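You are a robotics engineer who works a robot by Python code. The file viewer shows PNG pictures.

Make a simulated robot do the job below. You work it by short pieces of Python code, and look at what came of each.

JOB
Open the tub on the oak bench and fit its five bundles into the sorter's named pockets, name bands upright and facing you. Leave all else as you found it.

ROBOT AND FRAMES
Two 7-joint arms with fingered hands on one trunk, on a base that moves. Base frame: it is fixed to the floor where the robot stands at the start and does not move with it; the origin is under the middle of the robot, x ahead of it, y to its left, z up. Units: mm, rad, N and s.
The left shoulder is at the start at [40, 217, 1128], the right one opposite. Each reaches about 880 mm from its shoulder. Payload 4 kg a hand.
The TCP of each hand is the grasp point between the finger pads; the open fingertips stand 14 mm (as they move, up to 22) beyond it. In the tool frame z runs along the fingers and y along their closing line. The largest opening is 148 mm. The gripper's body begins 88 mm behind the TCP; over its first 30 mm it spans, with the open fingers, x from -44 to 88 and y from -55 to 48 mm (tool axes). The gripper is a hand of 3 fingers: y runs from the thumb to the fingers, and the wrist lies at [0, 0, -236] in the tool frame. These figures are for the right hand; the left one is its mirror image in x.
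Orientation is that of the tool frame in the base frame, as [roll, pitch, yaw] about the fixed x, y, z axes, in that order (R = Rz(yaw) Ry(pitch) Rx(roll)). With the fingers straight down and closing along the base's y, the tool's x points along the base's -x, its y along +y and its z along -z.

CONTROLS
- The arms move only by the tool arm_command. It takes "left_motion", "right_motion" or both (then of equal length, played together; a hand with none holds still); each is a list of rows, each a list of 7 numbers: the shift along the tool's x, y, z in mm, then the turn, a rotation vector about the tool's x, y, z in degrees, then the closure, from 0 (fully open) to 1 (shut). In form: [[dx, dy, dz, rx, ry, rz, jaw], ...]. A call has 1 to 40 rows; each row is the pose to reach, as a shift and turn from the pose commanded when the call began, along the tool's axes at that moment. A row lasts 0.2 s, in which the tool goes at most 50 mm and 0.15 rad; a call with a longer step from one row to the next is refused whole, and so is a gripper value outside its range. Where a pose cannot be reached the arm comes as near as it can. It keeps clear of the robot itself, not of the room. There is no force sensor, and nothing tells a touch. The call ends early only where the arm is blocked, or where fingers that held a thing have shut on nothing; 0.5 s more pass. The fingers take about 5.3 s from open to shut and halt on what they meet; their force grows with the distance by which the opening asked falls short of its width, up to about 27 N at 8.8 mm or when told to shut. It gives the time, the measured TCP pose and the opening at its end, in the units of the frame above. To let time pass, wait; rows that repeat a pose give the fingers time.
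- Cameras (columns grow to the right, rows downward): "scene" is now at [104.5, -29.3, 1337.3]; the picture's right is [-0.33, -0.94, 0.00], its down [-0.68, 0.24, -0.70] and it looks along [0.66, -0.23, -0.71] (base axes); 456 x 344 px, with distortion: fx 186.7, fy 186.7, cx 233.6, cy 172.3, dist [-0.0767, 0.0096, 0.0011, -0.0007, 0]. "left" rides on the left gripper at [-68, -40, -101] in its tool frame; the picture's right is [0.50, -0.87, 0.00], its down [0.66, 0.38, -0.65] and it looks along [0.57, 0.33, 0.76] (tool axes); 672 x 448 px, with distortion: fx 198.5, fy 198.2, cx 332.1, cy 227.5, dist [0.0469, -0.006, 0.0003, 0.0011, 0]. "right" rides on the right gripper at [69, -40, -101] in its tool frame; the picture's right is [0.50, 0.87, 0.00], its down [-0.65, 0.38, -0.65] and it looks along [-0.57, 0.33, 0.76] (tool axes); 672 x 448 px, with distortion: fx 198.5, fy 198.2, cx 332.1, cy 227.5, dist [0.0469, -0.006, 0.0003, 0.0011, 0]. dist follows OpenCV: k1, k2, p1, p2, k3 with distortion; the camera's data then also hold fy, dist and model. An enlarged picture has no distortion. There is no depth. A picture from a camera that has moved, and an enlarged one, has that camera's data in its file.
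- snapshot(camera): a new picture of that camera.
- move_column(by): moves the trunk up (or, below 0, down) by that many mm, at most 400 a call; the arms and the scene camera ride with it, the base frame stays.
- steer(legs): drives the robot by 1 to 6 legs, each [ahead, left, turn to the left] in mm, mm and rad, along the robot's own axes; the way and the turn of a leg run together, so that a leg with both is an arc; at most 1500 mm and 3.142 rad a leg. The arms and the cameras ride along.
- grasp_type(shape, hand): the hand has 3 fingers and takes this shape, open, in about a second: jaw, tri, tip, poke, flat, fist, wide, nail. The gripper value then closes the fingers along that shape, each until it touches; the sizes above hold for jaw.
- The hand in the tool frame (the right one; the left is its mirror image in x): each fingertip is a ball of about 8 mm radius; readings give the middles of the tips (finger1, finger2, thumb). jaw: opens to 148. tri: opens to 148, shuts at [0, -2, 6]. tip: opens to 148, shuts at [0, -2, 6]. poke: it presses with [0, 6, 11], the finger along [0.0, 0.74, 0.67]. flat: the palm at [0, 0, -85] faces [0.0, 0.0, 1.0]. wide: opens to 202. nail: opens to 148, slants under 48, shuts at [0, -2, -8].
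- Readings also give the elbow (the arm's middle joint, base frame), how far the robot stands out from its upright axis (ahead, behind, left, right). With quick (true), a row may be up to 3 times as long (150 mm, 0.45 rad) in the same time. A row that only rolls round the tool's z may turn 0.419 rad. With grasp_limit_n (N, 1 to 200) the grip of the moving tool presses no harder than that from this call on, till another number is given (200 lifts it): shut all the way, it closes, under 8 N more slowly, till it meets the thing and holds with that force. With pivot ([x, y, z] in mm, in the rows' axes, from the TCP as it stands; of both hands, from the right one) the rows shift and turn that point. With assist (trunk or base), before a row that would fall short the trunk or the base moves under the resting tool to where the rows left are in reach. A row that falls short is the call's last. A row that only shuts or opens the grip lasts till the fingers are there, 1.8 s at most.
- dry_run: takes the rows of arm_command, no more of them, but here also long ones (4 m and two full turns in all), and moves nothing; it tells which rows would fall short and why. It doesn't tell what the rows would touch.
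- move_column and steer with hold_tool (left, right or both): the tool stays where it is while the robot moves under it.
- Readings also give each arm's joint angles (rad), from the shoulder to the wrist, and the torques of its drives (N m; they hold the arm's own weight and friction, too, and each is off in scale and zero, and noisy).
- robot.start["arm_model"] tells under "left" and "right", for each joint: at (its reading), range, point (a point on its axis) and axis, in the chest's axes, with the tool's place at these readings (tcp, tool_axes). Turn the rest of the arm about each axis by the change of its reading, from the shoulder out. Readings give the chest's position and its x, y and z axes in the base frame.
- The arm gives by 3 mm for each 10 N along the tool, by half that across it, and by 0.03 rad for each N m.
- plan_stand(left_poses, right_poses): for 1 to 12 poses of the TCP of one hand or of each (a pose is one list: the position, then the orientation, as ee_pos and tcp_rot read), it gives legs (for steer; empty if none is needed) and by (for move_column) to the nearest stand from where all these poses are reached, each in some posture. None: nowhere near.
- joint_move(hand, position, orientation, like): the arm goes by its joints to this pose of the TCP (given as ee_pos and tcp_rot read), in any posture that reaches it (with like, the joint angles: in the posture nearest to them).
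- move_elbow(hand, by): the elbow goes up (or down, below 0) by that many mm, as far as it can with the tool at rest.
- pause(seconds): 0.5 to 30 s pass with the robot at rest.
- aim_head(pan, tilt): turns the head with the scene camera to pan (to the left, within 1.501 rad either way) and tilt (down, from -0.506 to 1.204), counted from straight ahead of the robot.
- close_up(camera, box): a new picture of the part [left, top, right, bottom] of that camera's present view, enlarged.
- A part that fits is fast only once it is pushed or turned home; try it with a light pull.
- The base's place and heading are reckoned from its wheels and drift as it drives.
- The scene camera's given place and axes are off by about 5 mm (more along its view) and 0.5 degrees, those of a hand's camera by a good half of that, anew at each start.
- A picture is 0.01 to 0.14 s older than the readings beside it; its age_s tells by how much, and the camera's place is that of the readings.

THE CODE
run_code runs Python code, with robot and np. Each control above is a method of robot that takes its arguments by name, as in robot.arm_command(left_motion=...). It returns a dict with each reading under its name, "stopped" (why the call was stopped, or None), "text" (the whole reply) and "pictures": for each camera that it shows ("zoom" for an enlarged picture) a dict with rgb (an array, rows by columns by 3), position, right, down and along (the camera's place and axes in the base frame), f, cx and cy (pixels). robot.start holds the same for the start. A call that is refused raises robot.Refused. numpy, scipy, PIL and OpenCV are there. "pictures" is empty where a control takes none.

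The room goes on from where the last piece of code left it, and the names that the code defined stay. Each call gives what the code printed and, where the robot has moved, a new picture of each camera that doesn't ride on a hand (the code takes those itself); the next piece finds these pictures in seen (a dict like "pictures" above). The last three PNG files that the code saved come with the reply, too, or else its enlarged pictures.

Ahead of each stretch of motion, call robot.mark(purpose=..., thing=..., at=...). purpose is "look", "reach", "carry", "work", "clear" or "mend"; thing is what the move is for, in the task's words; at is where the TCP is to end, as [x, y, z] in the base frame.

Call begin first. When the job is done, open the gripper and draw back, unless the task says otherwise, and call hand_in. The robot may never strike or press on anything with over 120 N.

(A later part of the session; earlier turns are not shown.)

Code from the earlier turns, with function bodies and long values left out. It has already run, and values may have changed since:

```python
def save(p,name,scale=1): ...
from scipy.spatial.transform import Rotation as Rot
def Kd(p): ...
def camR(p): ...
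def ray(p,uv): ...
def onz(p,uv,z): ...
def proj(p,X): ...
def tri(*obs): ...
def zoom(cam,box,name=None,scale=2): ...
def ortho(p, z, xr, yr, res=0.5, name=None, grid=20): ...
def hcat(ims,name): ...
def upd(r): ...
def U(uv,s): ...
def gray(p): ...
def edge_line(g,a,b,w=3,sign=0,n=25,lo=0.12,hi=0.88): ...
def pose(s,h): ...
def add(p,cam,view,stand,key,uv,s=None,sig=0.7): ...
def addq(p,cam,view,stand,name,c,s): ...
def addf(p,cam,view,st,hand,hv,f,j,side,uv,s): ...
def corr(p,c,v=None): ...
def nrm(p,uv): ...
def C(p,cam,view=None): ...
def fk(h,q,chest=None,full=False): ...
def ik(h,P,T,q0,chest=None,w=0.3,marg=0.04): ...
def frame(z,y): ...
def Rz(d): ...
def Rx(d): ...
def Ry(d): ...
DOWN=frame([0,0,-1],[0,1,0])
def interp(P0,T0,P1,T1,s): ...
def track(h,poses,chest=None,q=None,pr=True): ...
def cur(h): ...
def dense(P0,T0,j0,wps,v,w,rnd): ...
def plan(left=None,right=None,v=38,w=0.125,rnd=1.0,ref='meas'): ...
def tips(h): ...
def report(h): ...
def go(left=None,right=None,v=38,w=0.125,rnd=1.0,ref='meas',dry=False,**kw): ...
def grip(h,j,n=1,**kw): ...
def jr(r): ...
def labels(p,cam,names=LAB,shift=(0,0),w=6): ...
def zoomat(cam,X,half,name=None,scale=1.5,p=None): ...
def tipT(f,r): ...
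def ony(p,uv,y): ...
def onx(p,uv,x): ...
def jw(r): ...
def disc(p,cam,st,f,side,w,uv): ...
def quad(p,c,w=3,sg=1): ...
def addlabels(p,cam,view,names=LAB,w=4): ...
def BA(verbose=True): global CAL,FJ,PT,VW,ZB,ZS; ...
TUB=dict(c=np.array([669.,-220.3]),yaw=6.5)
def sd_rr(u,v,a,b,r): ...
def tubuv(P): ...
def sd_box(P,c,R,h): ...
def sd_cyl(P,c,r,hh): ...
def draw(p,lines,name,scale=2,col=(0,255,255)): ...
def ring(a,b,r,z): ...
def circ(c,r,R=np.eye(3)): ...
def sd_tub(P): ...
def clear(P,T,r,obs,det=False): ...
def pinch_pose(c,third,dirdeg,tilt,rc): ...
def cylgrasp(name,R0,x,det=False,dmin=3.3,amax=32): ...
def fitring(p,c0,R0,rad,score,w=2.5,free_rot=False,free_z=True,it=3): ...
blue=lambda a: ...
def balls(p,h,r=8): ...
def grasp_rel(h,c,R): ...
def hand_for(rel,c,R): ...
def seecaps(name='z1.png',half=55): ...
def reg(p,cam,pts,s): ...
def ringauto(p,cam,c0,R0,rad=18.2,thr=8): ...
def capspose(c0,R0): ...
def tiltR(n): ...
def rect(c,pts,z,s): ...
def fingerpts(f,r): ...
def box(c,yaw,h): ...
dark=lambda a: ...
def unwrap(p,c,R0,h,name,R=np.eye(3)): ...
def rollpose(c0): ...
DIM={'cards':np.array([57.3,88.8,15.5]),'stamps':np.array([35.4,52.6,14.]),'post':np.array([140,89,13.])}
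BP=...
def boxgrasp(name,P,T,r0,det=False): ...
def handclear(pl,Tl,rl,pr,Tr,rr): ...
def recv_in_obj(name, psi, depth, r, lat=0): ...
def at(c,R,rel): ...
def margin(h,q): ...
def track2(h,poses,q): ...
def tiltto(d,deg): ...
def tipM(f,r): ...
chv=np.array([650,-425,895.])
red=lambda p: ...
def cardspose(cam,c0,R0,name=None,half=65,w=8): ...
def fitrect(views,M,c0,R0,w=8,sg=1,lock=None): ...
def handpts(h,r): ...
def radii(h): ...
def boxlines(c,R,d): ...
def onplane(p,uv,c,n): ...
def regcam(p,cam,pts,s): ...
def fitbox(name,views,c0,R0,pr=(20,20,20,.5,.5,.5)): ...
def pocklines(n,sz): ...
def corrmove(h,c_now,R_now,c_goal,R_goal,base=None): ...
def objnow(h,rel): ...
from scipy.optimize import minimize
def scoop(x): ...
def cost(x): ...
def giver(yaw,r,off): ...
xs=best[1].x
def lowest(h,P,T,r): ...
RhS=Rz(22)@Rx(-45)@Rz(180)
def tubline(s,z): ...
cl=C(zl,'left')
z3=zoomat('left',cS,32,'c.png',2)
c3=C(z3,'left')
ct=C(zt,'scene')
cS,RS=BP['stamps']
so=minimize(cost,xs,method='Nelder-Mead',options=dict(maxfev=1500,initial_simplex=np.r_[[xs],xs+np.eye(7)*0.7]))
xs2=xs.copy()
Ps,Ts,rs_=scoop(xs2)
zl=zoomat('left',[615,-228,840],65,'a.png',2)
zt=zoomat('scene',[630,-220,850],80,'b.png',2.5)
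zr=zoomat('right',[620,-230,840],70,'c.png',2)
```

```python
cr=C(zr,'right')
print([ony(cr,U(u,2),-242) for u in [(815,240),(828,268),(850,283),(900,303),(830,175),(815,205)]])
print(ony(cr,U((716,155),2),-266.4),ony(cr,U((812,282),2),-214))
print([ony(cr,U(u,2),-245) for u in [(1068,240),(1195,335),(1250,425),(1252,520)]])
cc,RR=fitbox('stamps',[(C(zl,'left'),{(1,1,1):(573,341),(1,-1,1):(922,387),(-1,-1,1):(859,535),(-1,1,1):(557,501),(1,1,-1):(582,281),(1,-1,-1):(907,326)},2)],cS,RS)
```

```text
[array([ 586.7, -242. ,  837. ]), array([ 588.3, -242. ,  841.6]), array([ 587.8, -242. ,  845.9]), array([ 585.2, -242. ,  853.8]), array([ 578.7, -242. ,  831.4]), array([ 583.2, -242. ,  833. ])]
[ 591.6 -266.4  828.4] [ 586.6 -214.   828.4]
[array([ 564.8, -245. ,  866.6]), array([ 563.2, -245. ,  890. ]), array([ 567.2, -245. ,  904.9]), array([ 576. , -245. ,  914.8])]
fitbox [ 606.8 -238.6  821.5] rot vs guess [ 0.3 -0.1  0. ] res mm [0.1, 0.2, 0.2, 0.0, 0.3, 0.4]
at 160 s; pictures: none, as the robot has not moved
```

```python
go(left=[(Ps+[0.5,0.6,1.0],Ts,None,6)],ref='cmd')
print(tips('left'),clear(*cur('left'),58,['tub','stamps','post'],True))
zl=zoomat('left',[615,-228,835],65,'a.png',2);zr=zoomat('right',[620,-230,840],70,'c.png',2)
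```

```text
left t 161.6 pos [ 635.5 -225.6  832.2] dP [-1.8 -0.4 -0.1] dR [ 0.1  0.3 -0.1] gap 99.7 q [1.42, 0.56, -1.56, 1.92, -2.27, 1.87, -0.02] tq [15.59, 0.45, 6.06, 0.4, 0.04, 0.26, 0.03] tipsT [[-50.2, 29.6, 6.0], [50.0, 28.8, 6.1], [-0.1, -57.9, 4.8]]
[[ 649.6 -169.2  824.9]
 [ 579.6 -240.9  828.6]
 [ 676.4 -266.4  826.2]] {'Atub': -0.5, 'Astamps': 2.4, 'Btub': 0.7, 'Bpost': 2.4, 'Ttub': 1.6, 'Tpost': 2.1}
at 162 s; pictures: scene, a.png, c.png
```

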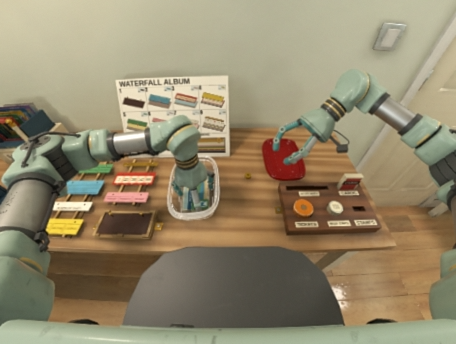

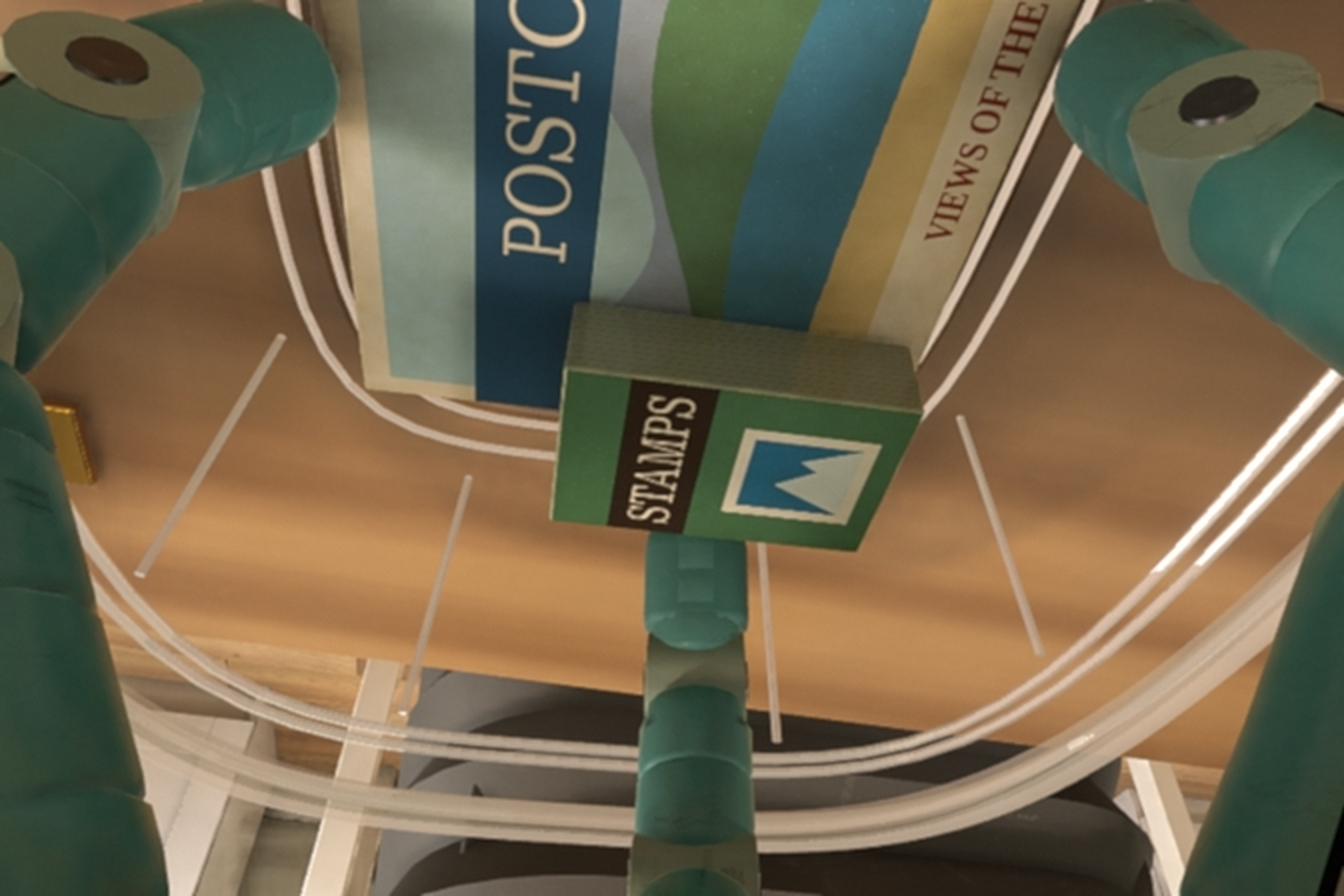

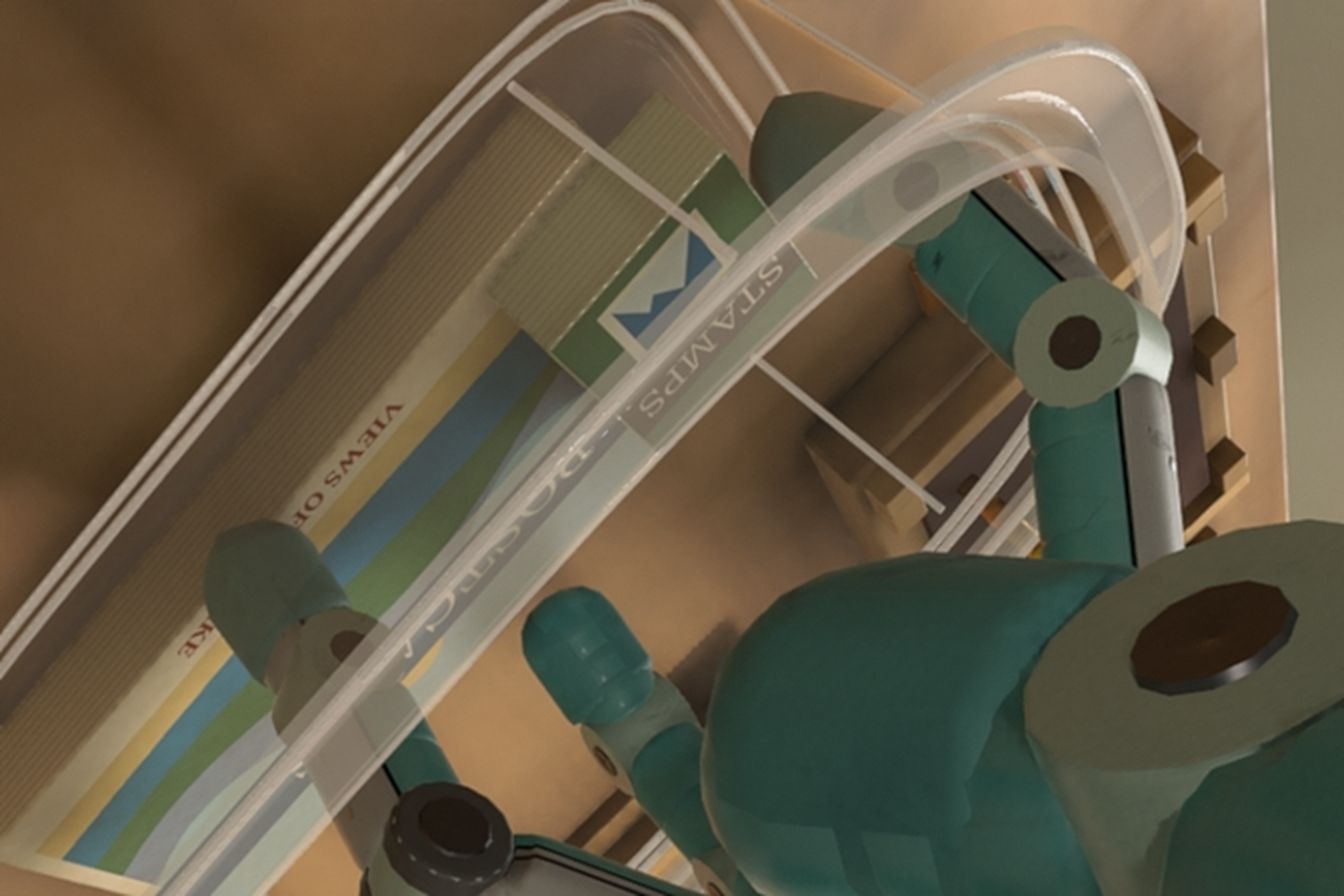

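```python
P0,T0=cur('left');A0=P0+T0@tipT('A',58);T1=Rz(63)@DOWN;A1=A0+RS@[20,-1,0];A1[2]=826.3
W=[]
for s in (0.25,0.5,0.75,1):
    r=58+(35-58)*s;tl=max(0,1-2*s);T=tiltto(RS[:,0],2.2*tl)@Rz(45.3+(63-45.3)*s**1.5)@DOWN;A=A0+(A1-A0)*s;A[2]=826.3+2*tl
    W.append((A-T@tipT('A',r),T,jr(r)));print(W[-1][0],clear(W[-1][0],T,r+3,['tub','post'],True))
robot.mark(purpose='reach',thing='stamps bundle',at=W[-1][0].tolist())
go(left=W+[W[-1]],ref='meas',grasp_limit_n=10)
print(tips('left'))
zl=zoomat('left',[625,-228,830],55,'a.png',2);zr=zoomat('right',[630,-230,830],60,'c.png',2)
```

```text
[ 634.3 -224.9  832.3] {'Atub': 0.1, 'Btub': 1.0, 'Bpost': 2.8, 'Tpost': 1.2}
[ 632.6 -223.4  832.3] {'Atub': 2.7, 'Btub': 1.4, 'Bpost': 2.1, 'Tpost': 1.8}
[ 630.7 -221.9  832.3] {'Btub': 1.2, 'Bpost': 1.8, 'Tpost': 1.8}
[ 628.7 -221.   832.3] {'Apost': 3.0, 'Btub': 3.0, 'Bpost': 1.8, 'Tpost': 1.8}
left t 164.1 pos [ 628.5 -221.   832.3] dP [-0.2 -0.  -0. ] dR [ 0.  -0.1  0.1] gap 52.9 q [1.38, 0.58, -1.52, 1.99, -2.37, 1.93, 0.31] tq [15.49, 0.55, 5.98, -0.17, -0.04, 0.06, 0.08] tipsT [[-29.4, 16.9, 5.5], [30.2, 17.4, 6.4], [0.0, -35.4, 6.7]]
[[ 626.8 -187.1  826.8]
 [ 599.3 -240.   825.8]
 [ 660.1 -237.   825.7]]
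at 164 s; pictures: scene, a.png, c.png
```

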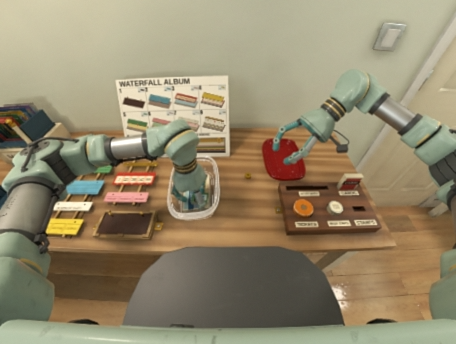

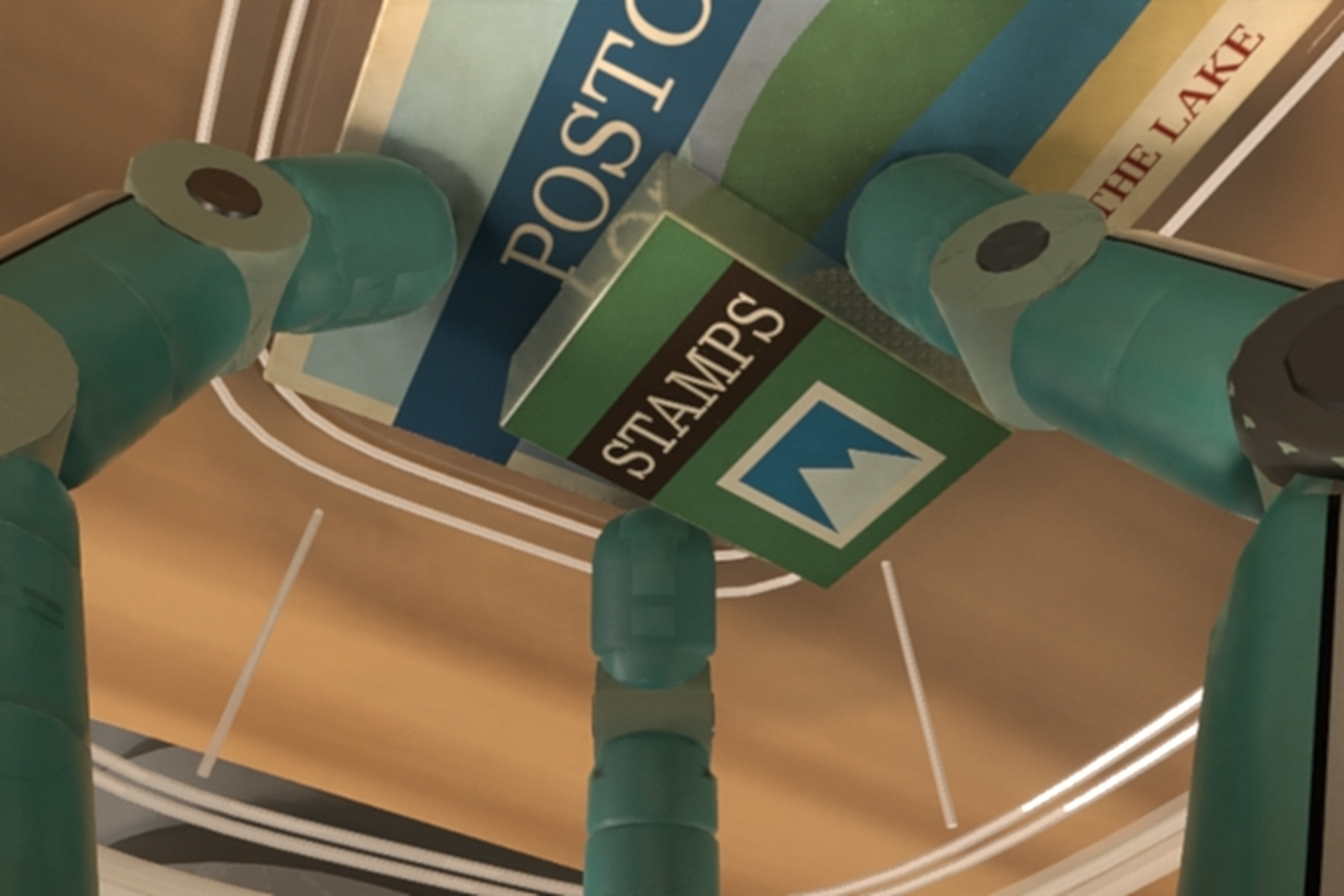

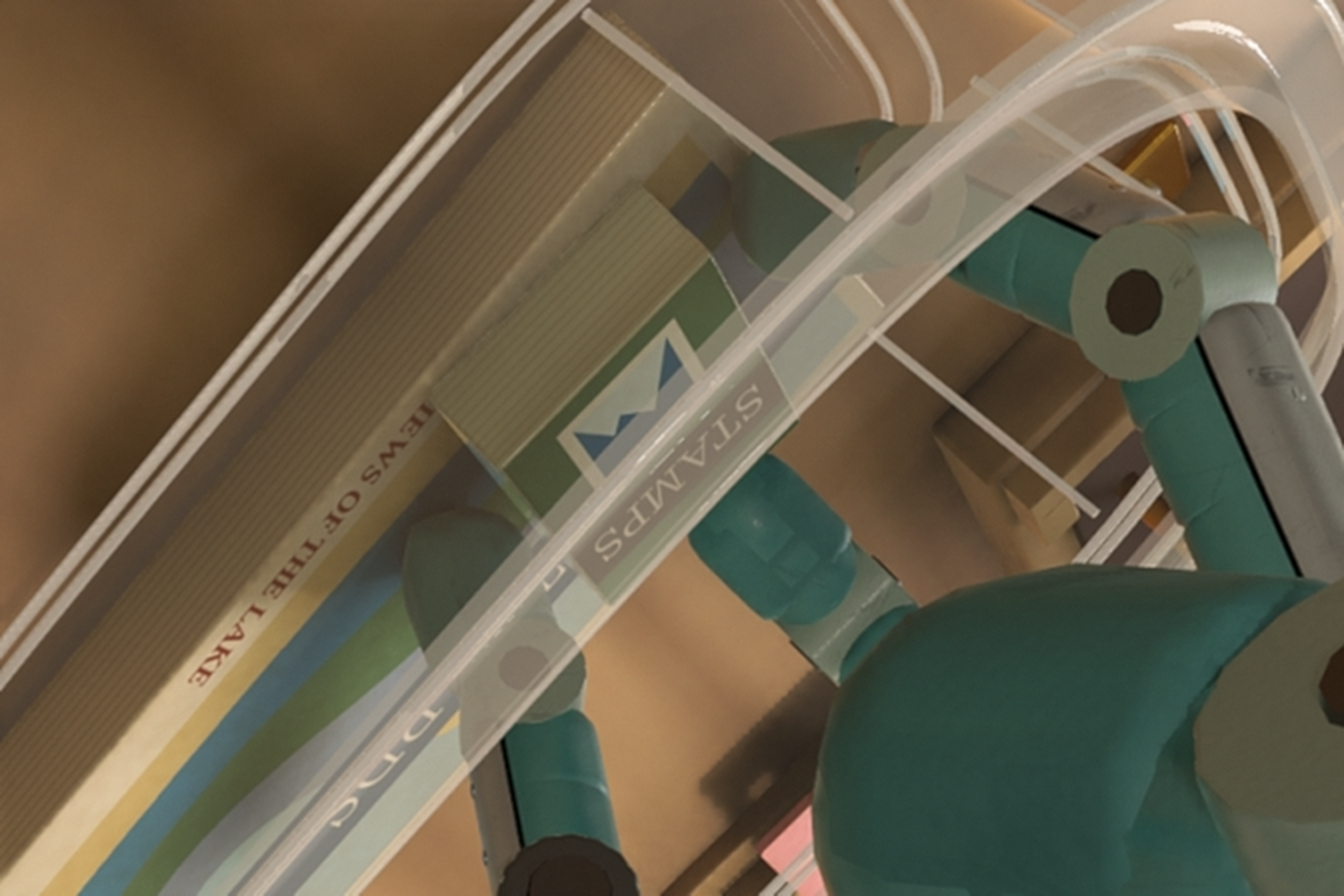

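```python
cc,RR=fitbox('stamps',[(C(zl,'left'),{(1,1,1):(666,208),(1,-1,1):(1016,431),(-1,-1,1):(828,591),(-1,1,1):(500,426),(1,1,-1):(665,151),(-1,1,-1):(511,357)},2)],cS+[19,2,0],RS)
yw=np.degrees(np.arctan2(RR[1,0],RR[0,0]));print(yw)
BP['stamps']=(cc,Rz(yw));cS,RS=BP['stamps']
print('post corner',onz(C(zl,'left'),U((263,378),2),cc[2]-7))
TUB['c']=np.array([665.8,-217.4])
for dy in (60,64):
    g=giver(dy,27.4,(0,4.9));Pg,Tg=at(cS,RS,g[:2]);Pg[2]=831.6
    print(Pg,boxgrasp('stamps',Pg,Tg,34,True),clear(Pg,Tg,27.4,['tub','post'],True))
```

```text
fitbox [ 631.8 -235.4  820.8] rot vs guess [-0.   0.3 -7.2] res mm [0.0, 0.1, 0.1, 0.1, 0.1, 0.2]
-1.9514426333725865
post corner [ 593.8 -182.1  813.8]
[ 631.9 -230.5  831.6] ({'Apost': 1.1, 'Bpost': 1.1, 'Tpost': 1.1}, {'A': (28.0, [-25.5, -9.8, 3.8]), 'B': (27.75, [-0.0, 34.2, 3.8]), 'T': (28.0, [25.5, -9.9, 3.8])}) {'Apost': 1.1, 'Bpost': 1.1, 'Tpost': 1.1}
[ 631.9 -230.5  831.6] ({'Aself': 3.7, 'Apost': 1.1, 'Bpost': 1.1, 'Tpost': 1.1}, {'A': (29.25, [-25.5, -12.3, 3.8]), 'B': (27.75, [-2.0, 34.1, 3.8]), 'T': (27.0, [25.6, -7.6, 3.8])}) {'Apost': 1.1, 'Bpost': 1.1, 'Tpost': 1.1}
at 164 s; pictures: none, as the robot has not moved
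```

```python
g=giver(60,27.4,(0,4.9));Pg,Tg=at(cS,RS,g[:2]);Pg[2]=831.3
robot.mark(purpose='reach',thing='stamps bundle',at=Pg.tolist())
go(left=[(Pg,Tg,jr(32),5)],ref='meas',grasp_limit_n=10)
grip('left',1.0,2,grasp_limit_n=10)
print(tips('left'),radii('left'))
zl=zoomat('left',[630,-232,828],50,'a.png',2);zr=zoomat('right',[630,-230,830],60,'c.png',2)
```

```text
left t 165.6 pos [ 632.6 -229.2  831.5] dP [0.7 1.3 0.2] dR [-0.   0.1  0.1] gap 48.7 q [1.4, 0.55, -1.54, 1.96, -2.35, 1.92, 0.24] tq [16.05, 0.23, 5.23, -0.06, -0.01, 0.12, 0.08] tipsT [[-27.4, 16.0, 5.7], [27.6, 15.8, 6.1], [0.1, -33.1, 6.3]]
left t 167.0 pos [ 633.6 -230.1  830.6] dP [ 1.7  0.4 -0.7] dR [-0.   0.1  0.1] gap 37.4 q [1.4, 0.56, -1.53, 1.96, -2.35, 1.92, 0.24] tq [16.56, 0.71, 5.85, -0.1, -0.09, 0.12, -0.01] tipsT [[-20.1, 11.2, 5.0], [24.1, 15.2, 6.2], [-0.5, -25.6, 5.4]]
[[ 634.7 -207.1  825.6]
 [ 608.  -242.6  824.4]
 [ 655.6 -243.2  825.2]] {'A': 28.471212231204973, 'B': 23.00711061606722, 'T': 25.6}
at 167 s; pictures: scene, a.png, c.png
```

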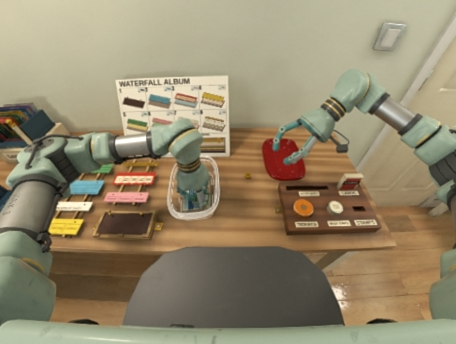

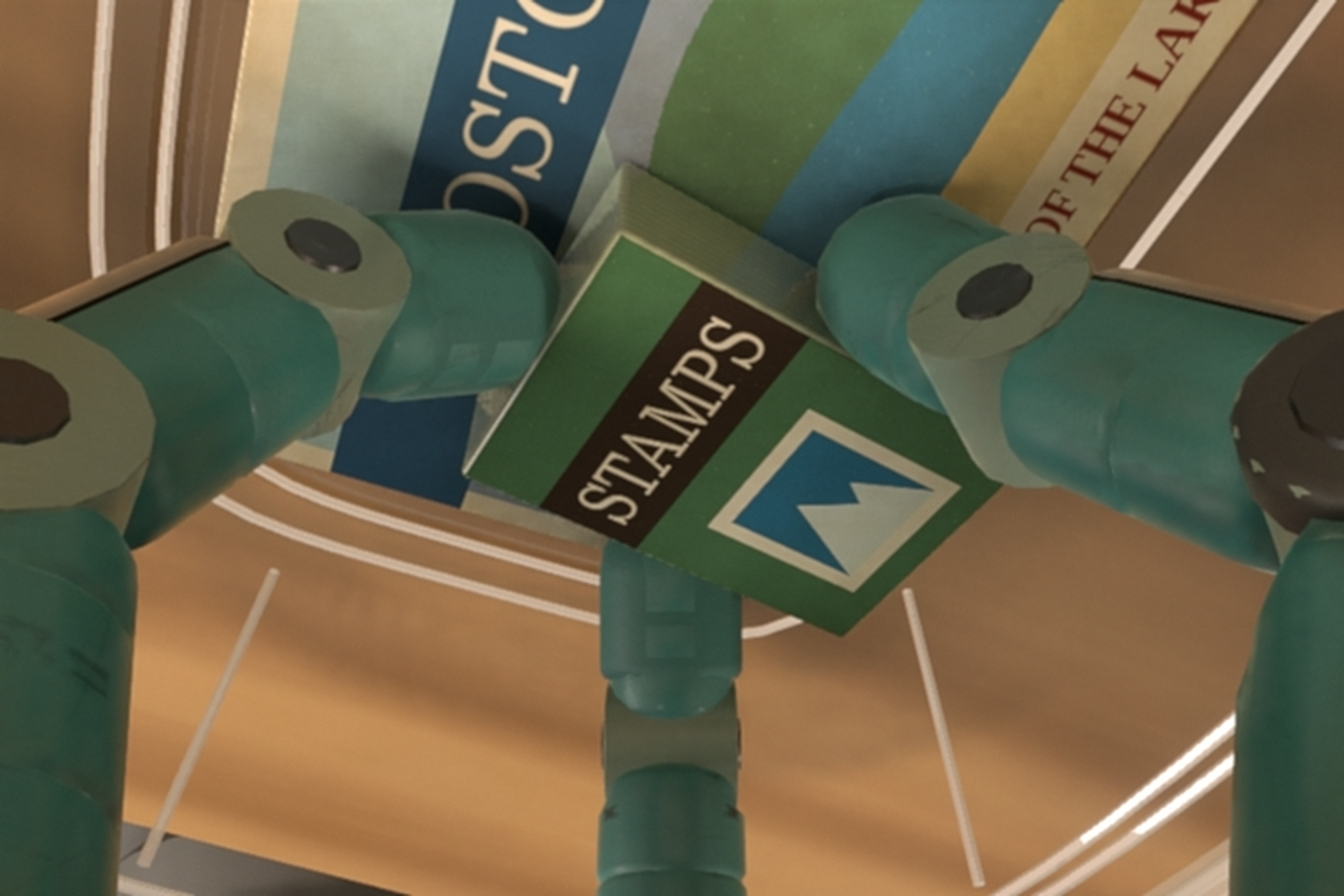

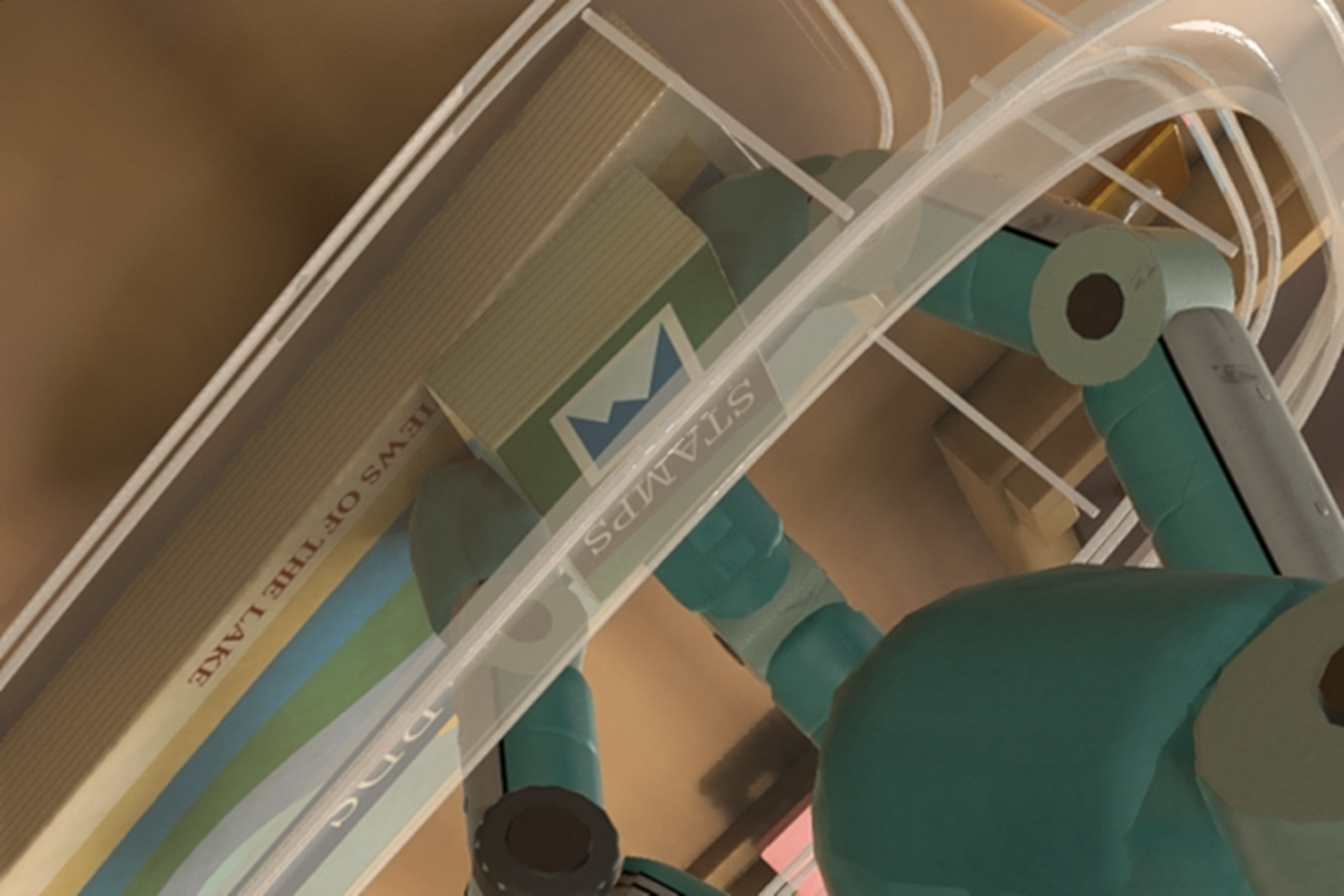

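```python
P0,T0=cur('left');relS=grasp_rel('left',cS+[0,-3.5,0],RS)
robot.mark(purpose='carry',thing='stamps bundle',at=hand_for(relS,chv,RhS)[0].tolist())
go(left=[(P0+[0,0,12],T0,1.0,10),(P0+[5,0,72],T0,1.0,30)])
cc,RR=objnow('left',relS)
zl=zoomat('left',cc,50,'a.png',2);zr=zoomat('right',cc,50,'c.png',2)
```

```text
left t 168.6 pos [ 637.  -230.9  902. ] dP [-1.6 -0.8 -0.6] dR [-0.  0.  0.] gap 37.5 q [1.54, 0.55, -1.49, 1.97, -2.24, 2.01, 0.2] tq [17.17, -0.25, 6.39, -1.12, 0.04, 0.14, 0.04] tipsT [[-20.1, 11.2, 5.0], [23.3, 14.9, 6.6], [-0.5, -25.6, 5.4]]
at 169 s; pictures: scene, a.png, c.png
```

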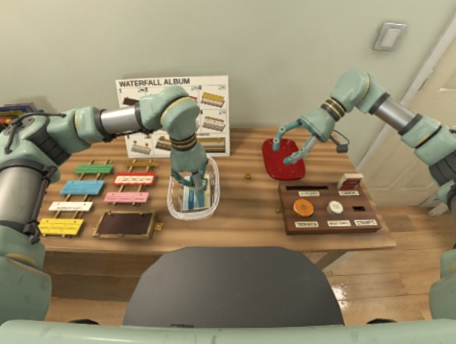

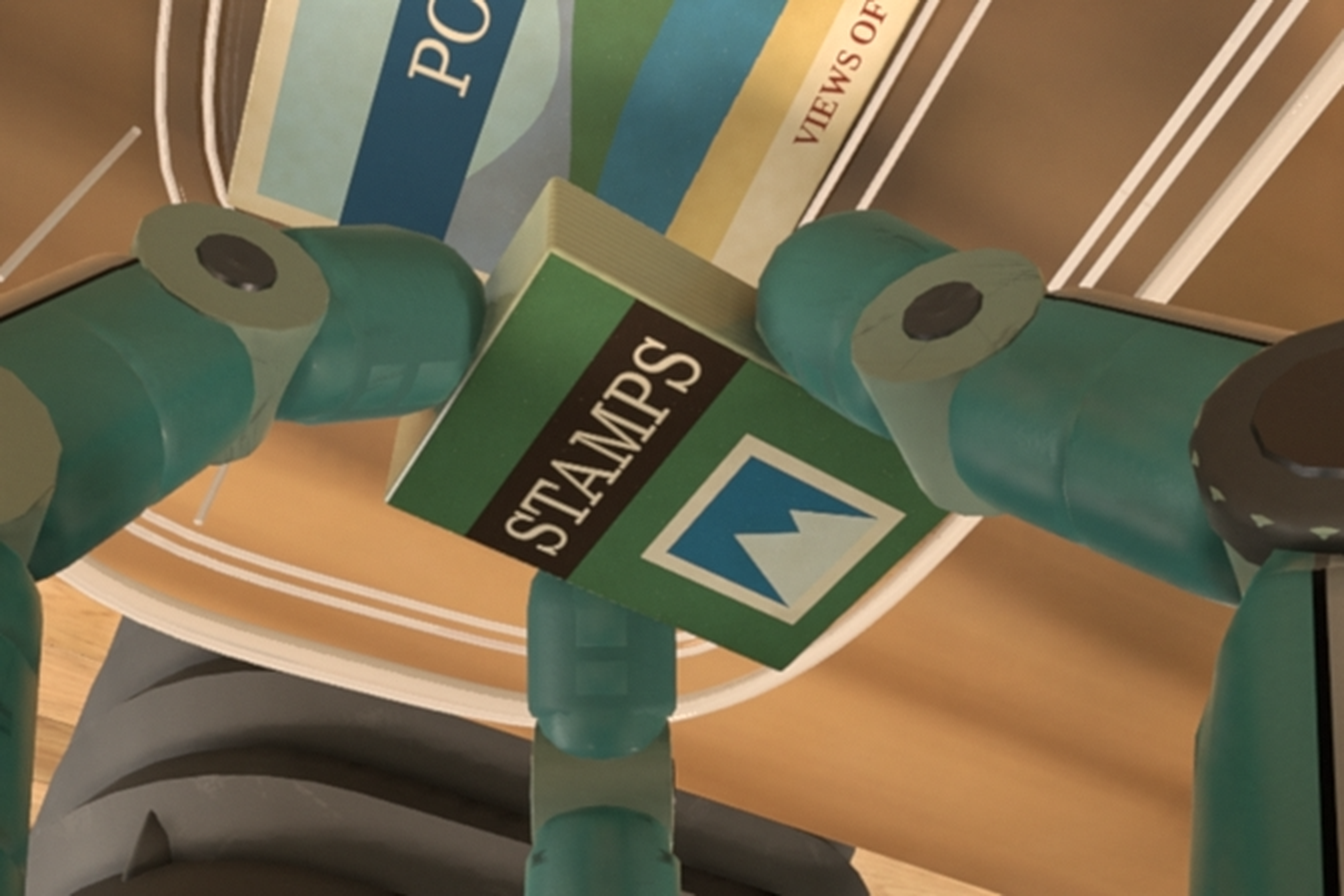

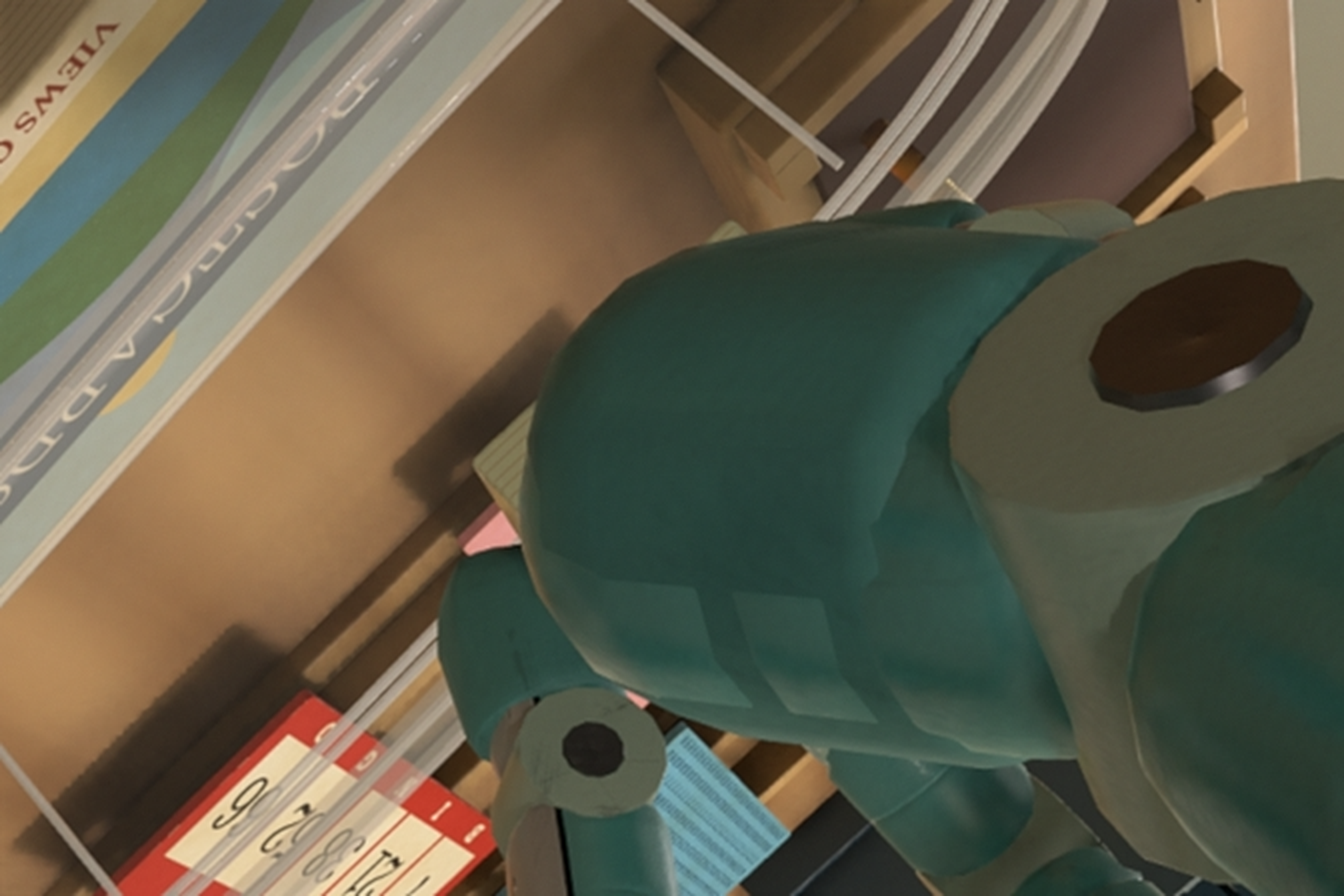

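```python
cc,RR=fitbox('stamps',[(C(zl,'left'),{(1,1,1):(552,244),(-1,-1,1):(782,673),(-1,1,1):(384,501),(1,1,-1):(556,174),(-1,1,-1):(399,418)},2)],cc,RR)
relS=grasp_rel('left',cc,RR);print(relS[0])
def turnpath(c0,yaw0,dyaw,c1,rel,lift=18,n=8,tilt=45,yh=22):
    W=[];ax=Rz(yh)[:,0]
    for s in np.linspace(0,1,n+1)[1:]:
        sp=np.clip((s-0.1)/0.9,0,1);sp=0.5*sp+0.5*sp*sp*(3-2*sp);st=np.clip((s-0.35)/0.65,0,1)
        c_=c0+(np.array(c1)-c0)*sp+[0,0,lift*np.sin(np.pi*s**0.8)]
        R_=Rot.from_rotvec(ax*np.radians(-tilt*st)).as_matrix()@Rz(yaw0+dyaw*s)
        W.append((*hand_for(rel,c_,R_),1.0))
    return W
yw=np.degrees(np.arctan2(RR[1,0],RR[0,0]))
W=turnpath(cc,yw,-158-yw,chv,relS)
rows,ab=plan(W);print(len(ab['left']),[handclear(a[0],a[1],27,*cur('right'),32)[0] for a in ab['left']][::3],[round(clear(a[0],a[1],27,['tub'])) for a in ab['left']])
d=go(left=W,dry=True)
```

```text
fitbox [ 636.3 -239.5  893.6] rot vs guess [ 1.  -0.3 -2.2] res mm [0.1, 0.0, 0.1, 0.1, 0.2]
[ 7.7 -3.9  8.4]
25 [np.float64(191.0), np.float64(171.5), np.float64(140.9), np.float64(104.3), np.float64(75.9), np.float64(69.6), np.float64(52.1), np.float64(32.1), np.float64(33.3)] [42, 41, 40, 38, 35, 33, 32, 33, 36, 34, 32, 30, 28, 30, 34, 36, 39, 45, 49, 53, 57, 60, 65, 70, 71]
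25 rows: every row is in reach
left fingertips at the last pose, as now bent (base frame): [[658.0, -444.0, 920.0], [671.0, -411.0, 895.0], [627.0, -430.0, 895.0]]
at 169 s; pictures: scene
```

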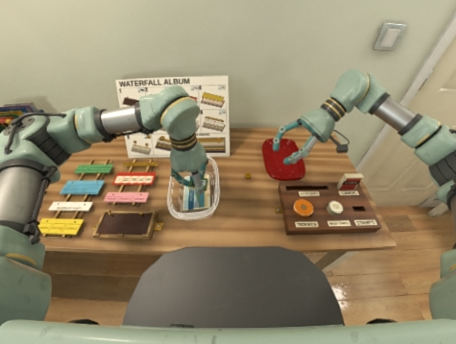

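```python
robot.mark(purpose='carry',thing='stamps bundle',at=W[-1][0].tolist())
go(left=W)
cc,RR=objnow('left',relS);print(cc)
zl=zoomat('left',cc,50);zr=zoomat('right',cc,55);zs=zoomat('scene',cc,60)
draw(C(zl,'left'),boxlines(cc,RR,DIM['stamps']),'a.png',1.5,col=(255,0,255));draw(C(zr,'right'),boxlines(cc,RR,DIM['stamps']),'b.png',2,col=(255,0,255));draw(C(zs,'scene'),boxlines(cc,RR,DIM['stamps']),'c.png',2,col=(255,0,255))
```

```text
left t 174.1 pos [ 651.2 -425.9  908.7] dP [ 1.2 -0.5  1.7] dR [-0.1 -0.2 -0.1] gap 37.4 q [1.46, 0.45, -1.6, 2.08, -2.39, 1.03, -1.73] tq [16.64, -0.79, 6.25, -0.19, -0.36, -0.33, 0.13] tipsT [[-19.9, 11.7, 4.4], [23.3, 14.9, 6.6], [-0.2, -25.9, 5.1]]
[ 651.2 -425.5  896.7]
at 174 s; pictures: scene, a.png, b.png, c.png
```

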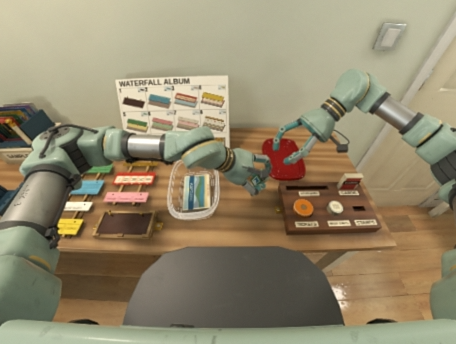

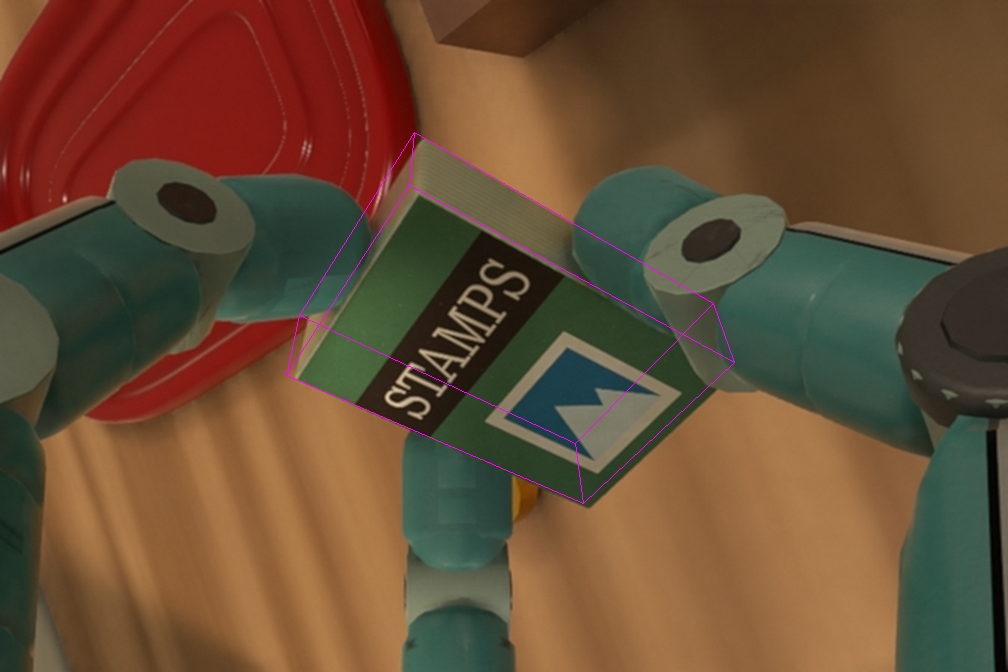

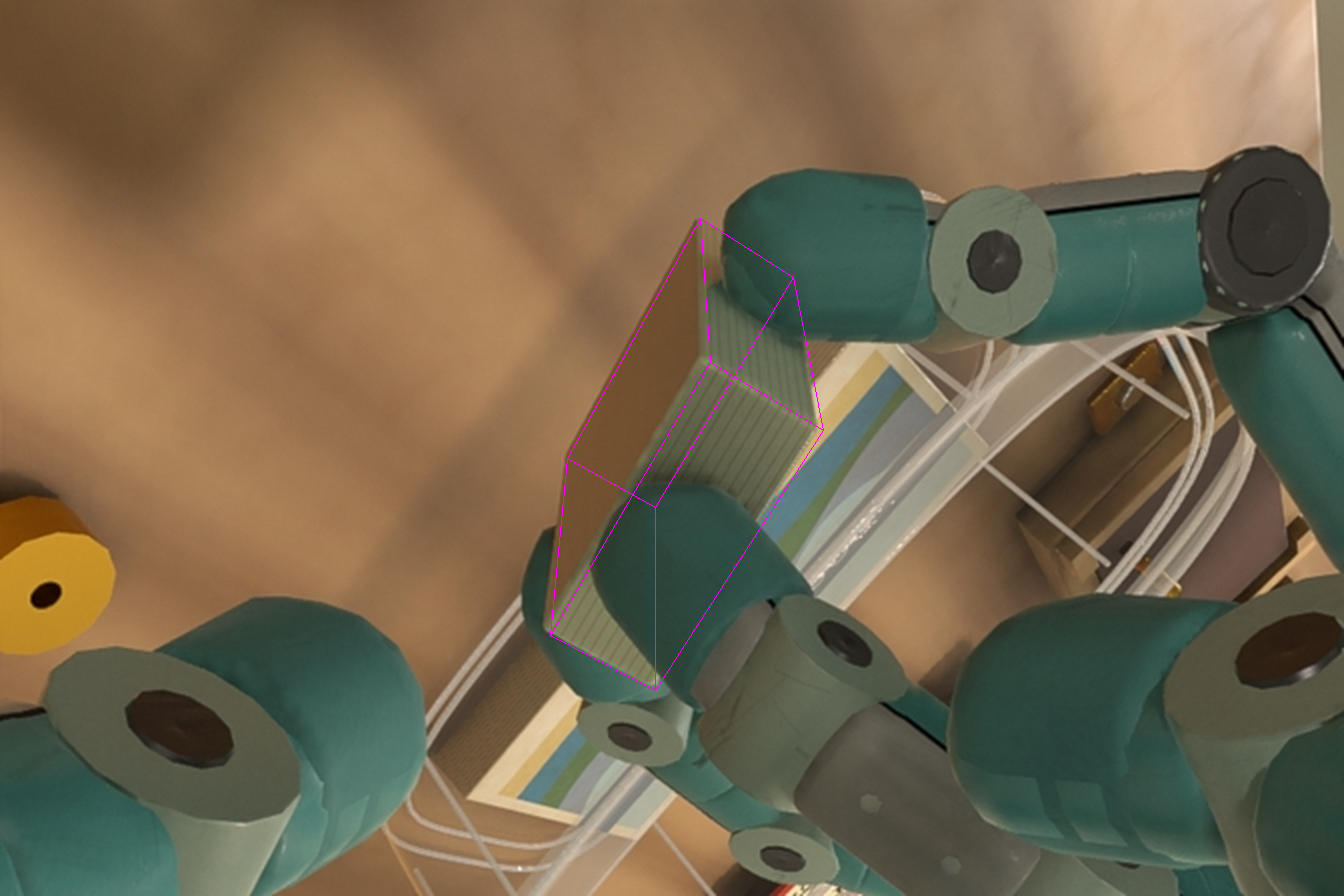

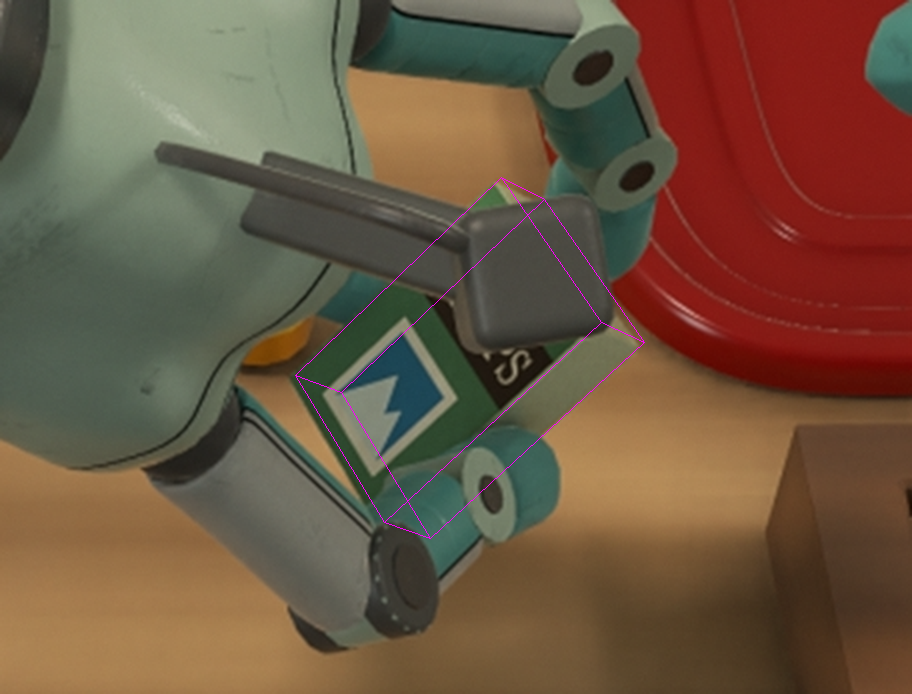

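```python
cc,RR=fitbox('stamps',[(C(zl,'left'),{(1,1,1):(419,190),(-1,-1,1):(588,509),(-1,1,1):(293,378),(1,1,-1):(422,137)},1.5),(C(zr,'right'),{(1,-1,-1):(697,217),(1,1,-1):(707,358),(1,1,1):(818,423),(-1,-1,-1):(566,457),(-1,1,-1):(546,631),(-1,1,1):(655,690)},2)],cc,RR)
relR=recv_in_obj('stamps',90,13,17.5);Pr,Tr=at(cc,RR,relR);Pl,Tl=cur('left');rl=radii('left')
print(Pr,[handclear(Pl,Tl,rl,Pr-Tr[:,2]*d,Tr,30) for d in (60,40,20,0)],[handclear(Pl,Tl,rl,Pr,Tr,r) for r in (26,20,14,10)])
print([handclear(Pl-Tl[:,2]*d,Tl,r,Pr,Tr,14) for r in (36,50) for d in (0,15,30,45)])
```

```text
fitbox [ 651.2 -424.8  895.6] rot vs guess [ 0.4 -0.3  0.1] res mm [0.1, 0.2, 0.1, 0.1, 0.1, 0.1, 0.2, 0.1, 0.3, 0.5]
[ 654.7 -434.1  913. ] [(np.float64(14.5), 'B', 'B'), (np.float64(8.3), 'B', 'B'), (np.float64(10.4), 'B', 'T'), (np.float64(5.0), 'T', 'A')] [(np.float64(4.7), 'T', 'A'), (np.float64(4.6), 'T', 'A'), (np.float64(5.0), 'T', 'A'), (np.float64(4.5), 'B', 'T')]
[(np.float64(13.4), 'T', 'A'), (np.float64(11.5), 'T', 'A'), (np.float64(15.6), 'B', 'B'), (np.float64(21.7), 'B', 'B'), (np.float64(15.9), 'B', 'B'), (np.float64(16.9), 'B', 'B'), (np.float64(19.0), 'B', 'B'), (np.float64(23.2), 'B', 'B')]
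at 174 s; pictures: none, as the robot has not moved
```

```python
robot.mark(purpose='reach',thing='stamps bundle',at=Pr.tolist())
go(right=[(Pr-Tr[:,2]*50,Tr,jr(30),25),(Pr-Tr[:,2]*12,Tr,jr(27),16),(Pr,Tr,jr(26),7)])
Pq,Tq=cur('right');print('tips in obj',(tips('right')-cc)@RR,'left',(tips('left')-cc)@RR)
zl=zoomat('left',cc,50,'a.png',1.5);zr=zoomat('right',cc,55,'b.png',1.5)
```

```text
right t 176.0 pos [ 655.8 -432.7  912.8] dP [ 1.1  1.4 -0.2] dR [-0.2  0.3 -0. ] gap 34.5 q [1.29, 0.73, -1.27, 1.65, -1.55, 1.57, 1.55] tq [15.58, -0.94, 6.51, 1.56, 0.51, 0.0, 0.03] tipsT [[21.5, 12.7, 6.4], [-21.9, 13.2, 6.1], [0.3, -26.5, 5.3]]
tips in obj [[ 20.   12.2  18.5]
 [-23.4  12.3  18.8]
 [ -1.   13.3 -20.8]] left [[ -1.2  33.3   2. ]
 [-23.9  -4.4   3.5]
 [ 23.3  -1.8   3.7]]
at 176 s; pictures: scene, a.png, b.png
```

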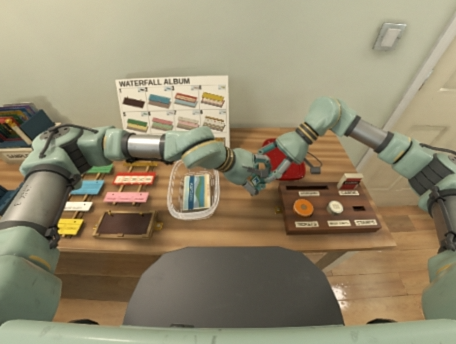

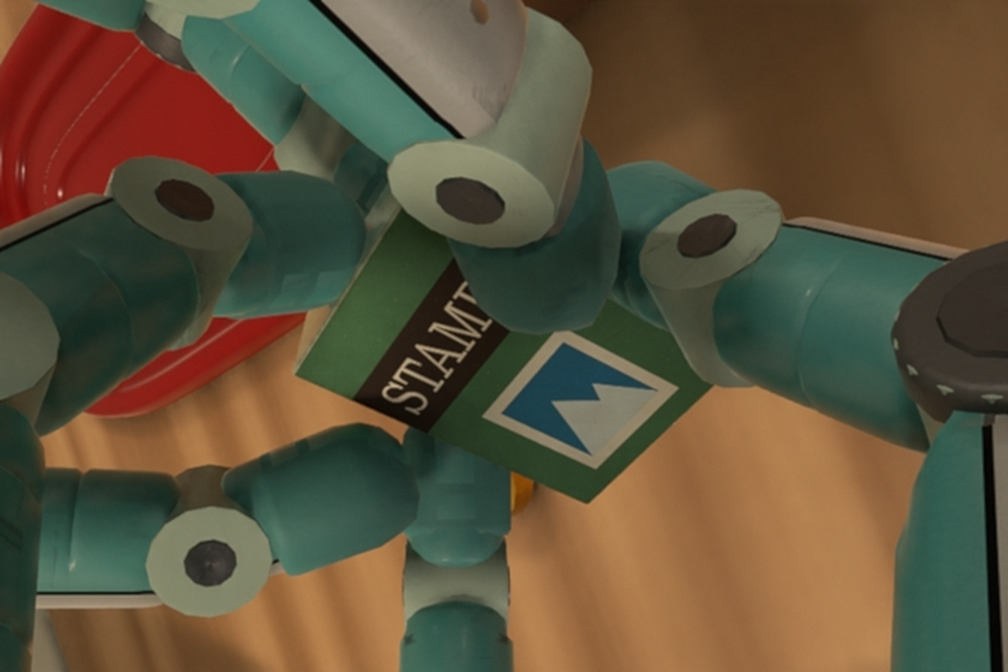

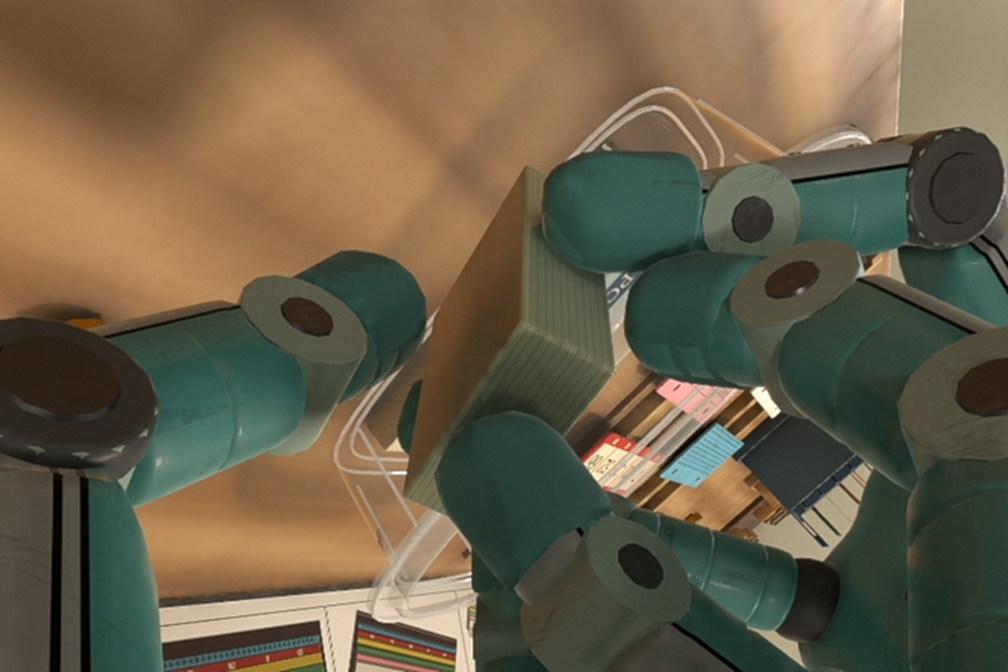

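```python
grip('right',1.0,2,grasp_limit_n=10)
print('tips in obj',(tips('right')-cc)@RR,'left',(tips('left')-cc)@RR,radii('right'))
zl=zoomat('left',cc,50,'a.png',1.5);zr=zoomat('right',cc,55,'b.png',1.5)
zt=zoomat('scene',[668,-218,840],115,'c.png',2.5)
```

```text
right t 177.3 pos [ 655.7 -432.3  912.5] dP [ 1.   1.8 -0.5] dR [-0.4  0.4 -0. ] gap 19.0 q [1.29, 0.72, -1.27, 1.65, -1.55, 1.57, 1.55] tq [16.28, 0.01, 6.59, 1.47, 0.45, 0.1, 0.0] tipsT [[8.7, 9.0, 3.4], [-8.9, 9.0, 4.3], [-0.3, -17.2, 7.1]]
tips in obj [[  7.1  14.7  14.8]
 [-10.5  13.6  14.7]
 [ -1.7  11.  -11.4]] left [[ -1.3  33.6   1.7]
 [-23.6  -3.7   2.6]
 [ 23.3  -1.5   3.4]] {'A': 12.034421012924616, 'B': 12.207626093681505, 'T': 17.2}
at 177 s; pictures: scene, a.png, b.png, c.png
```

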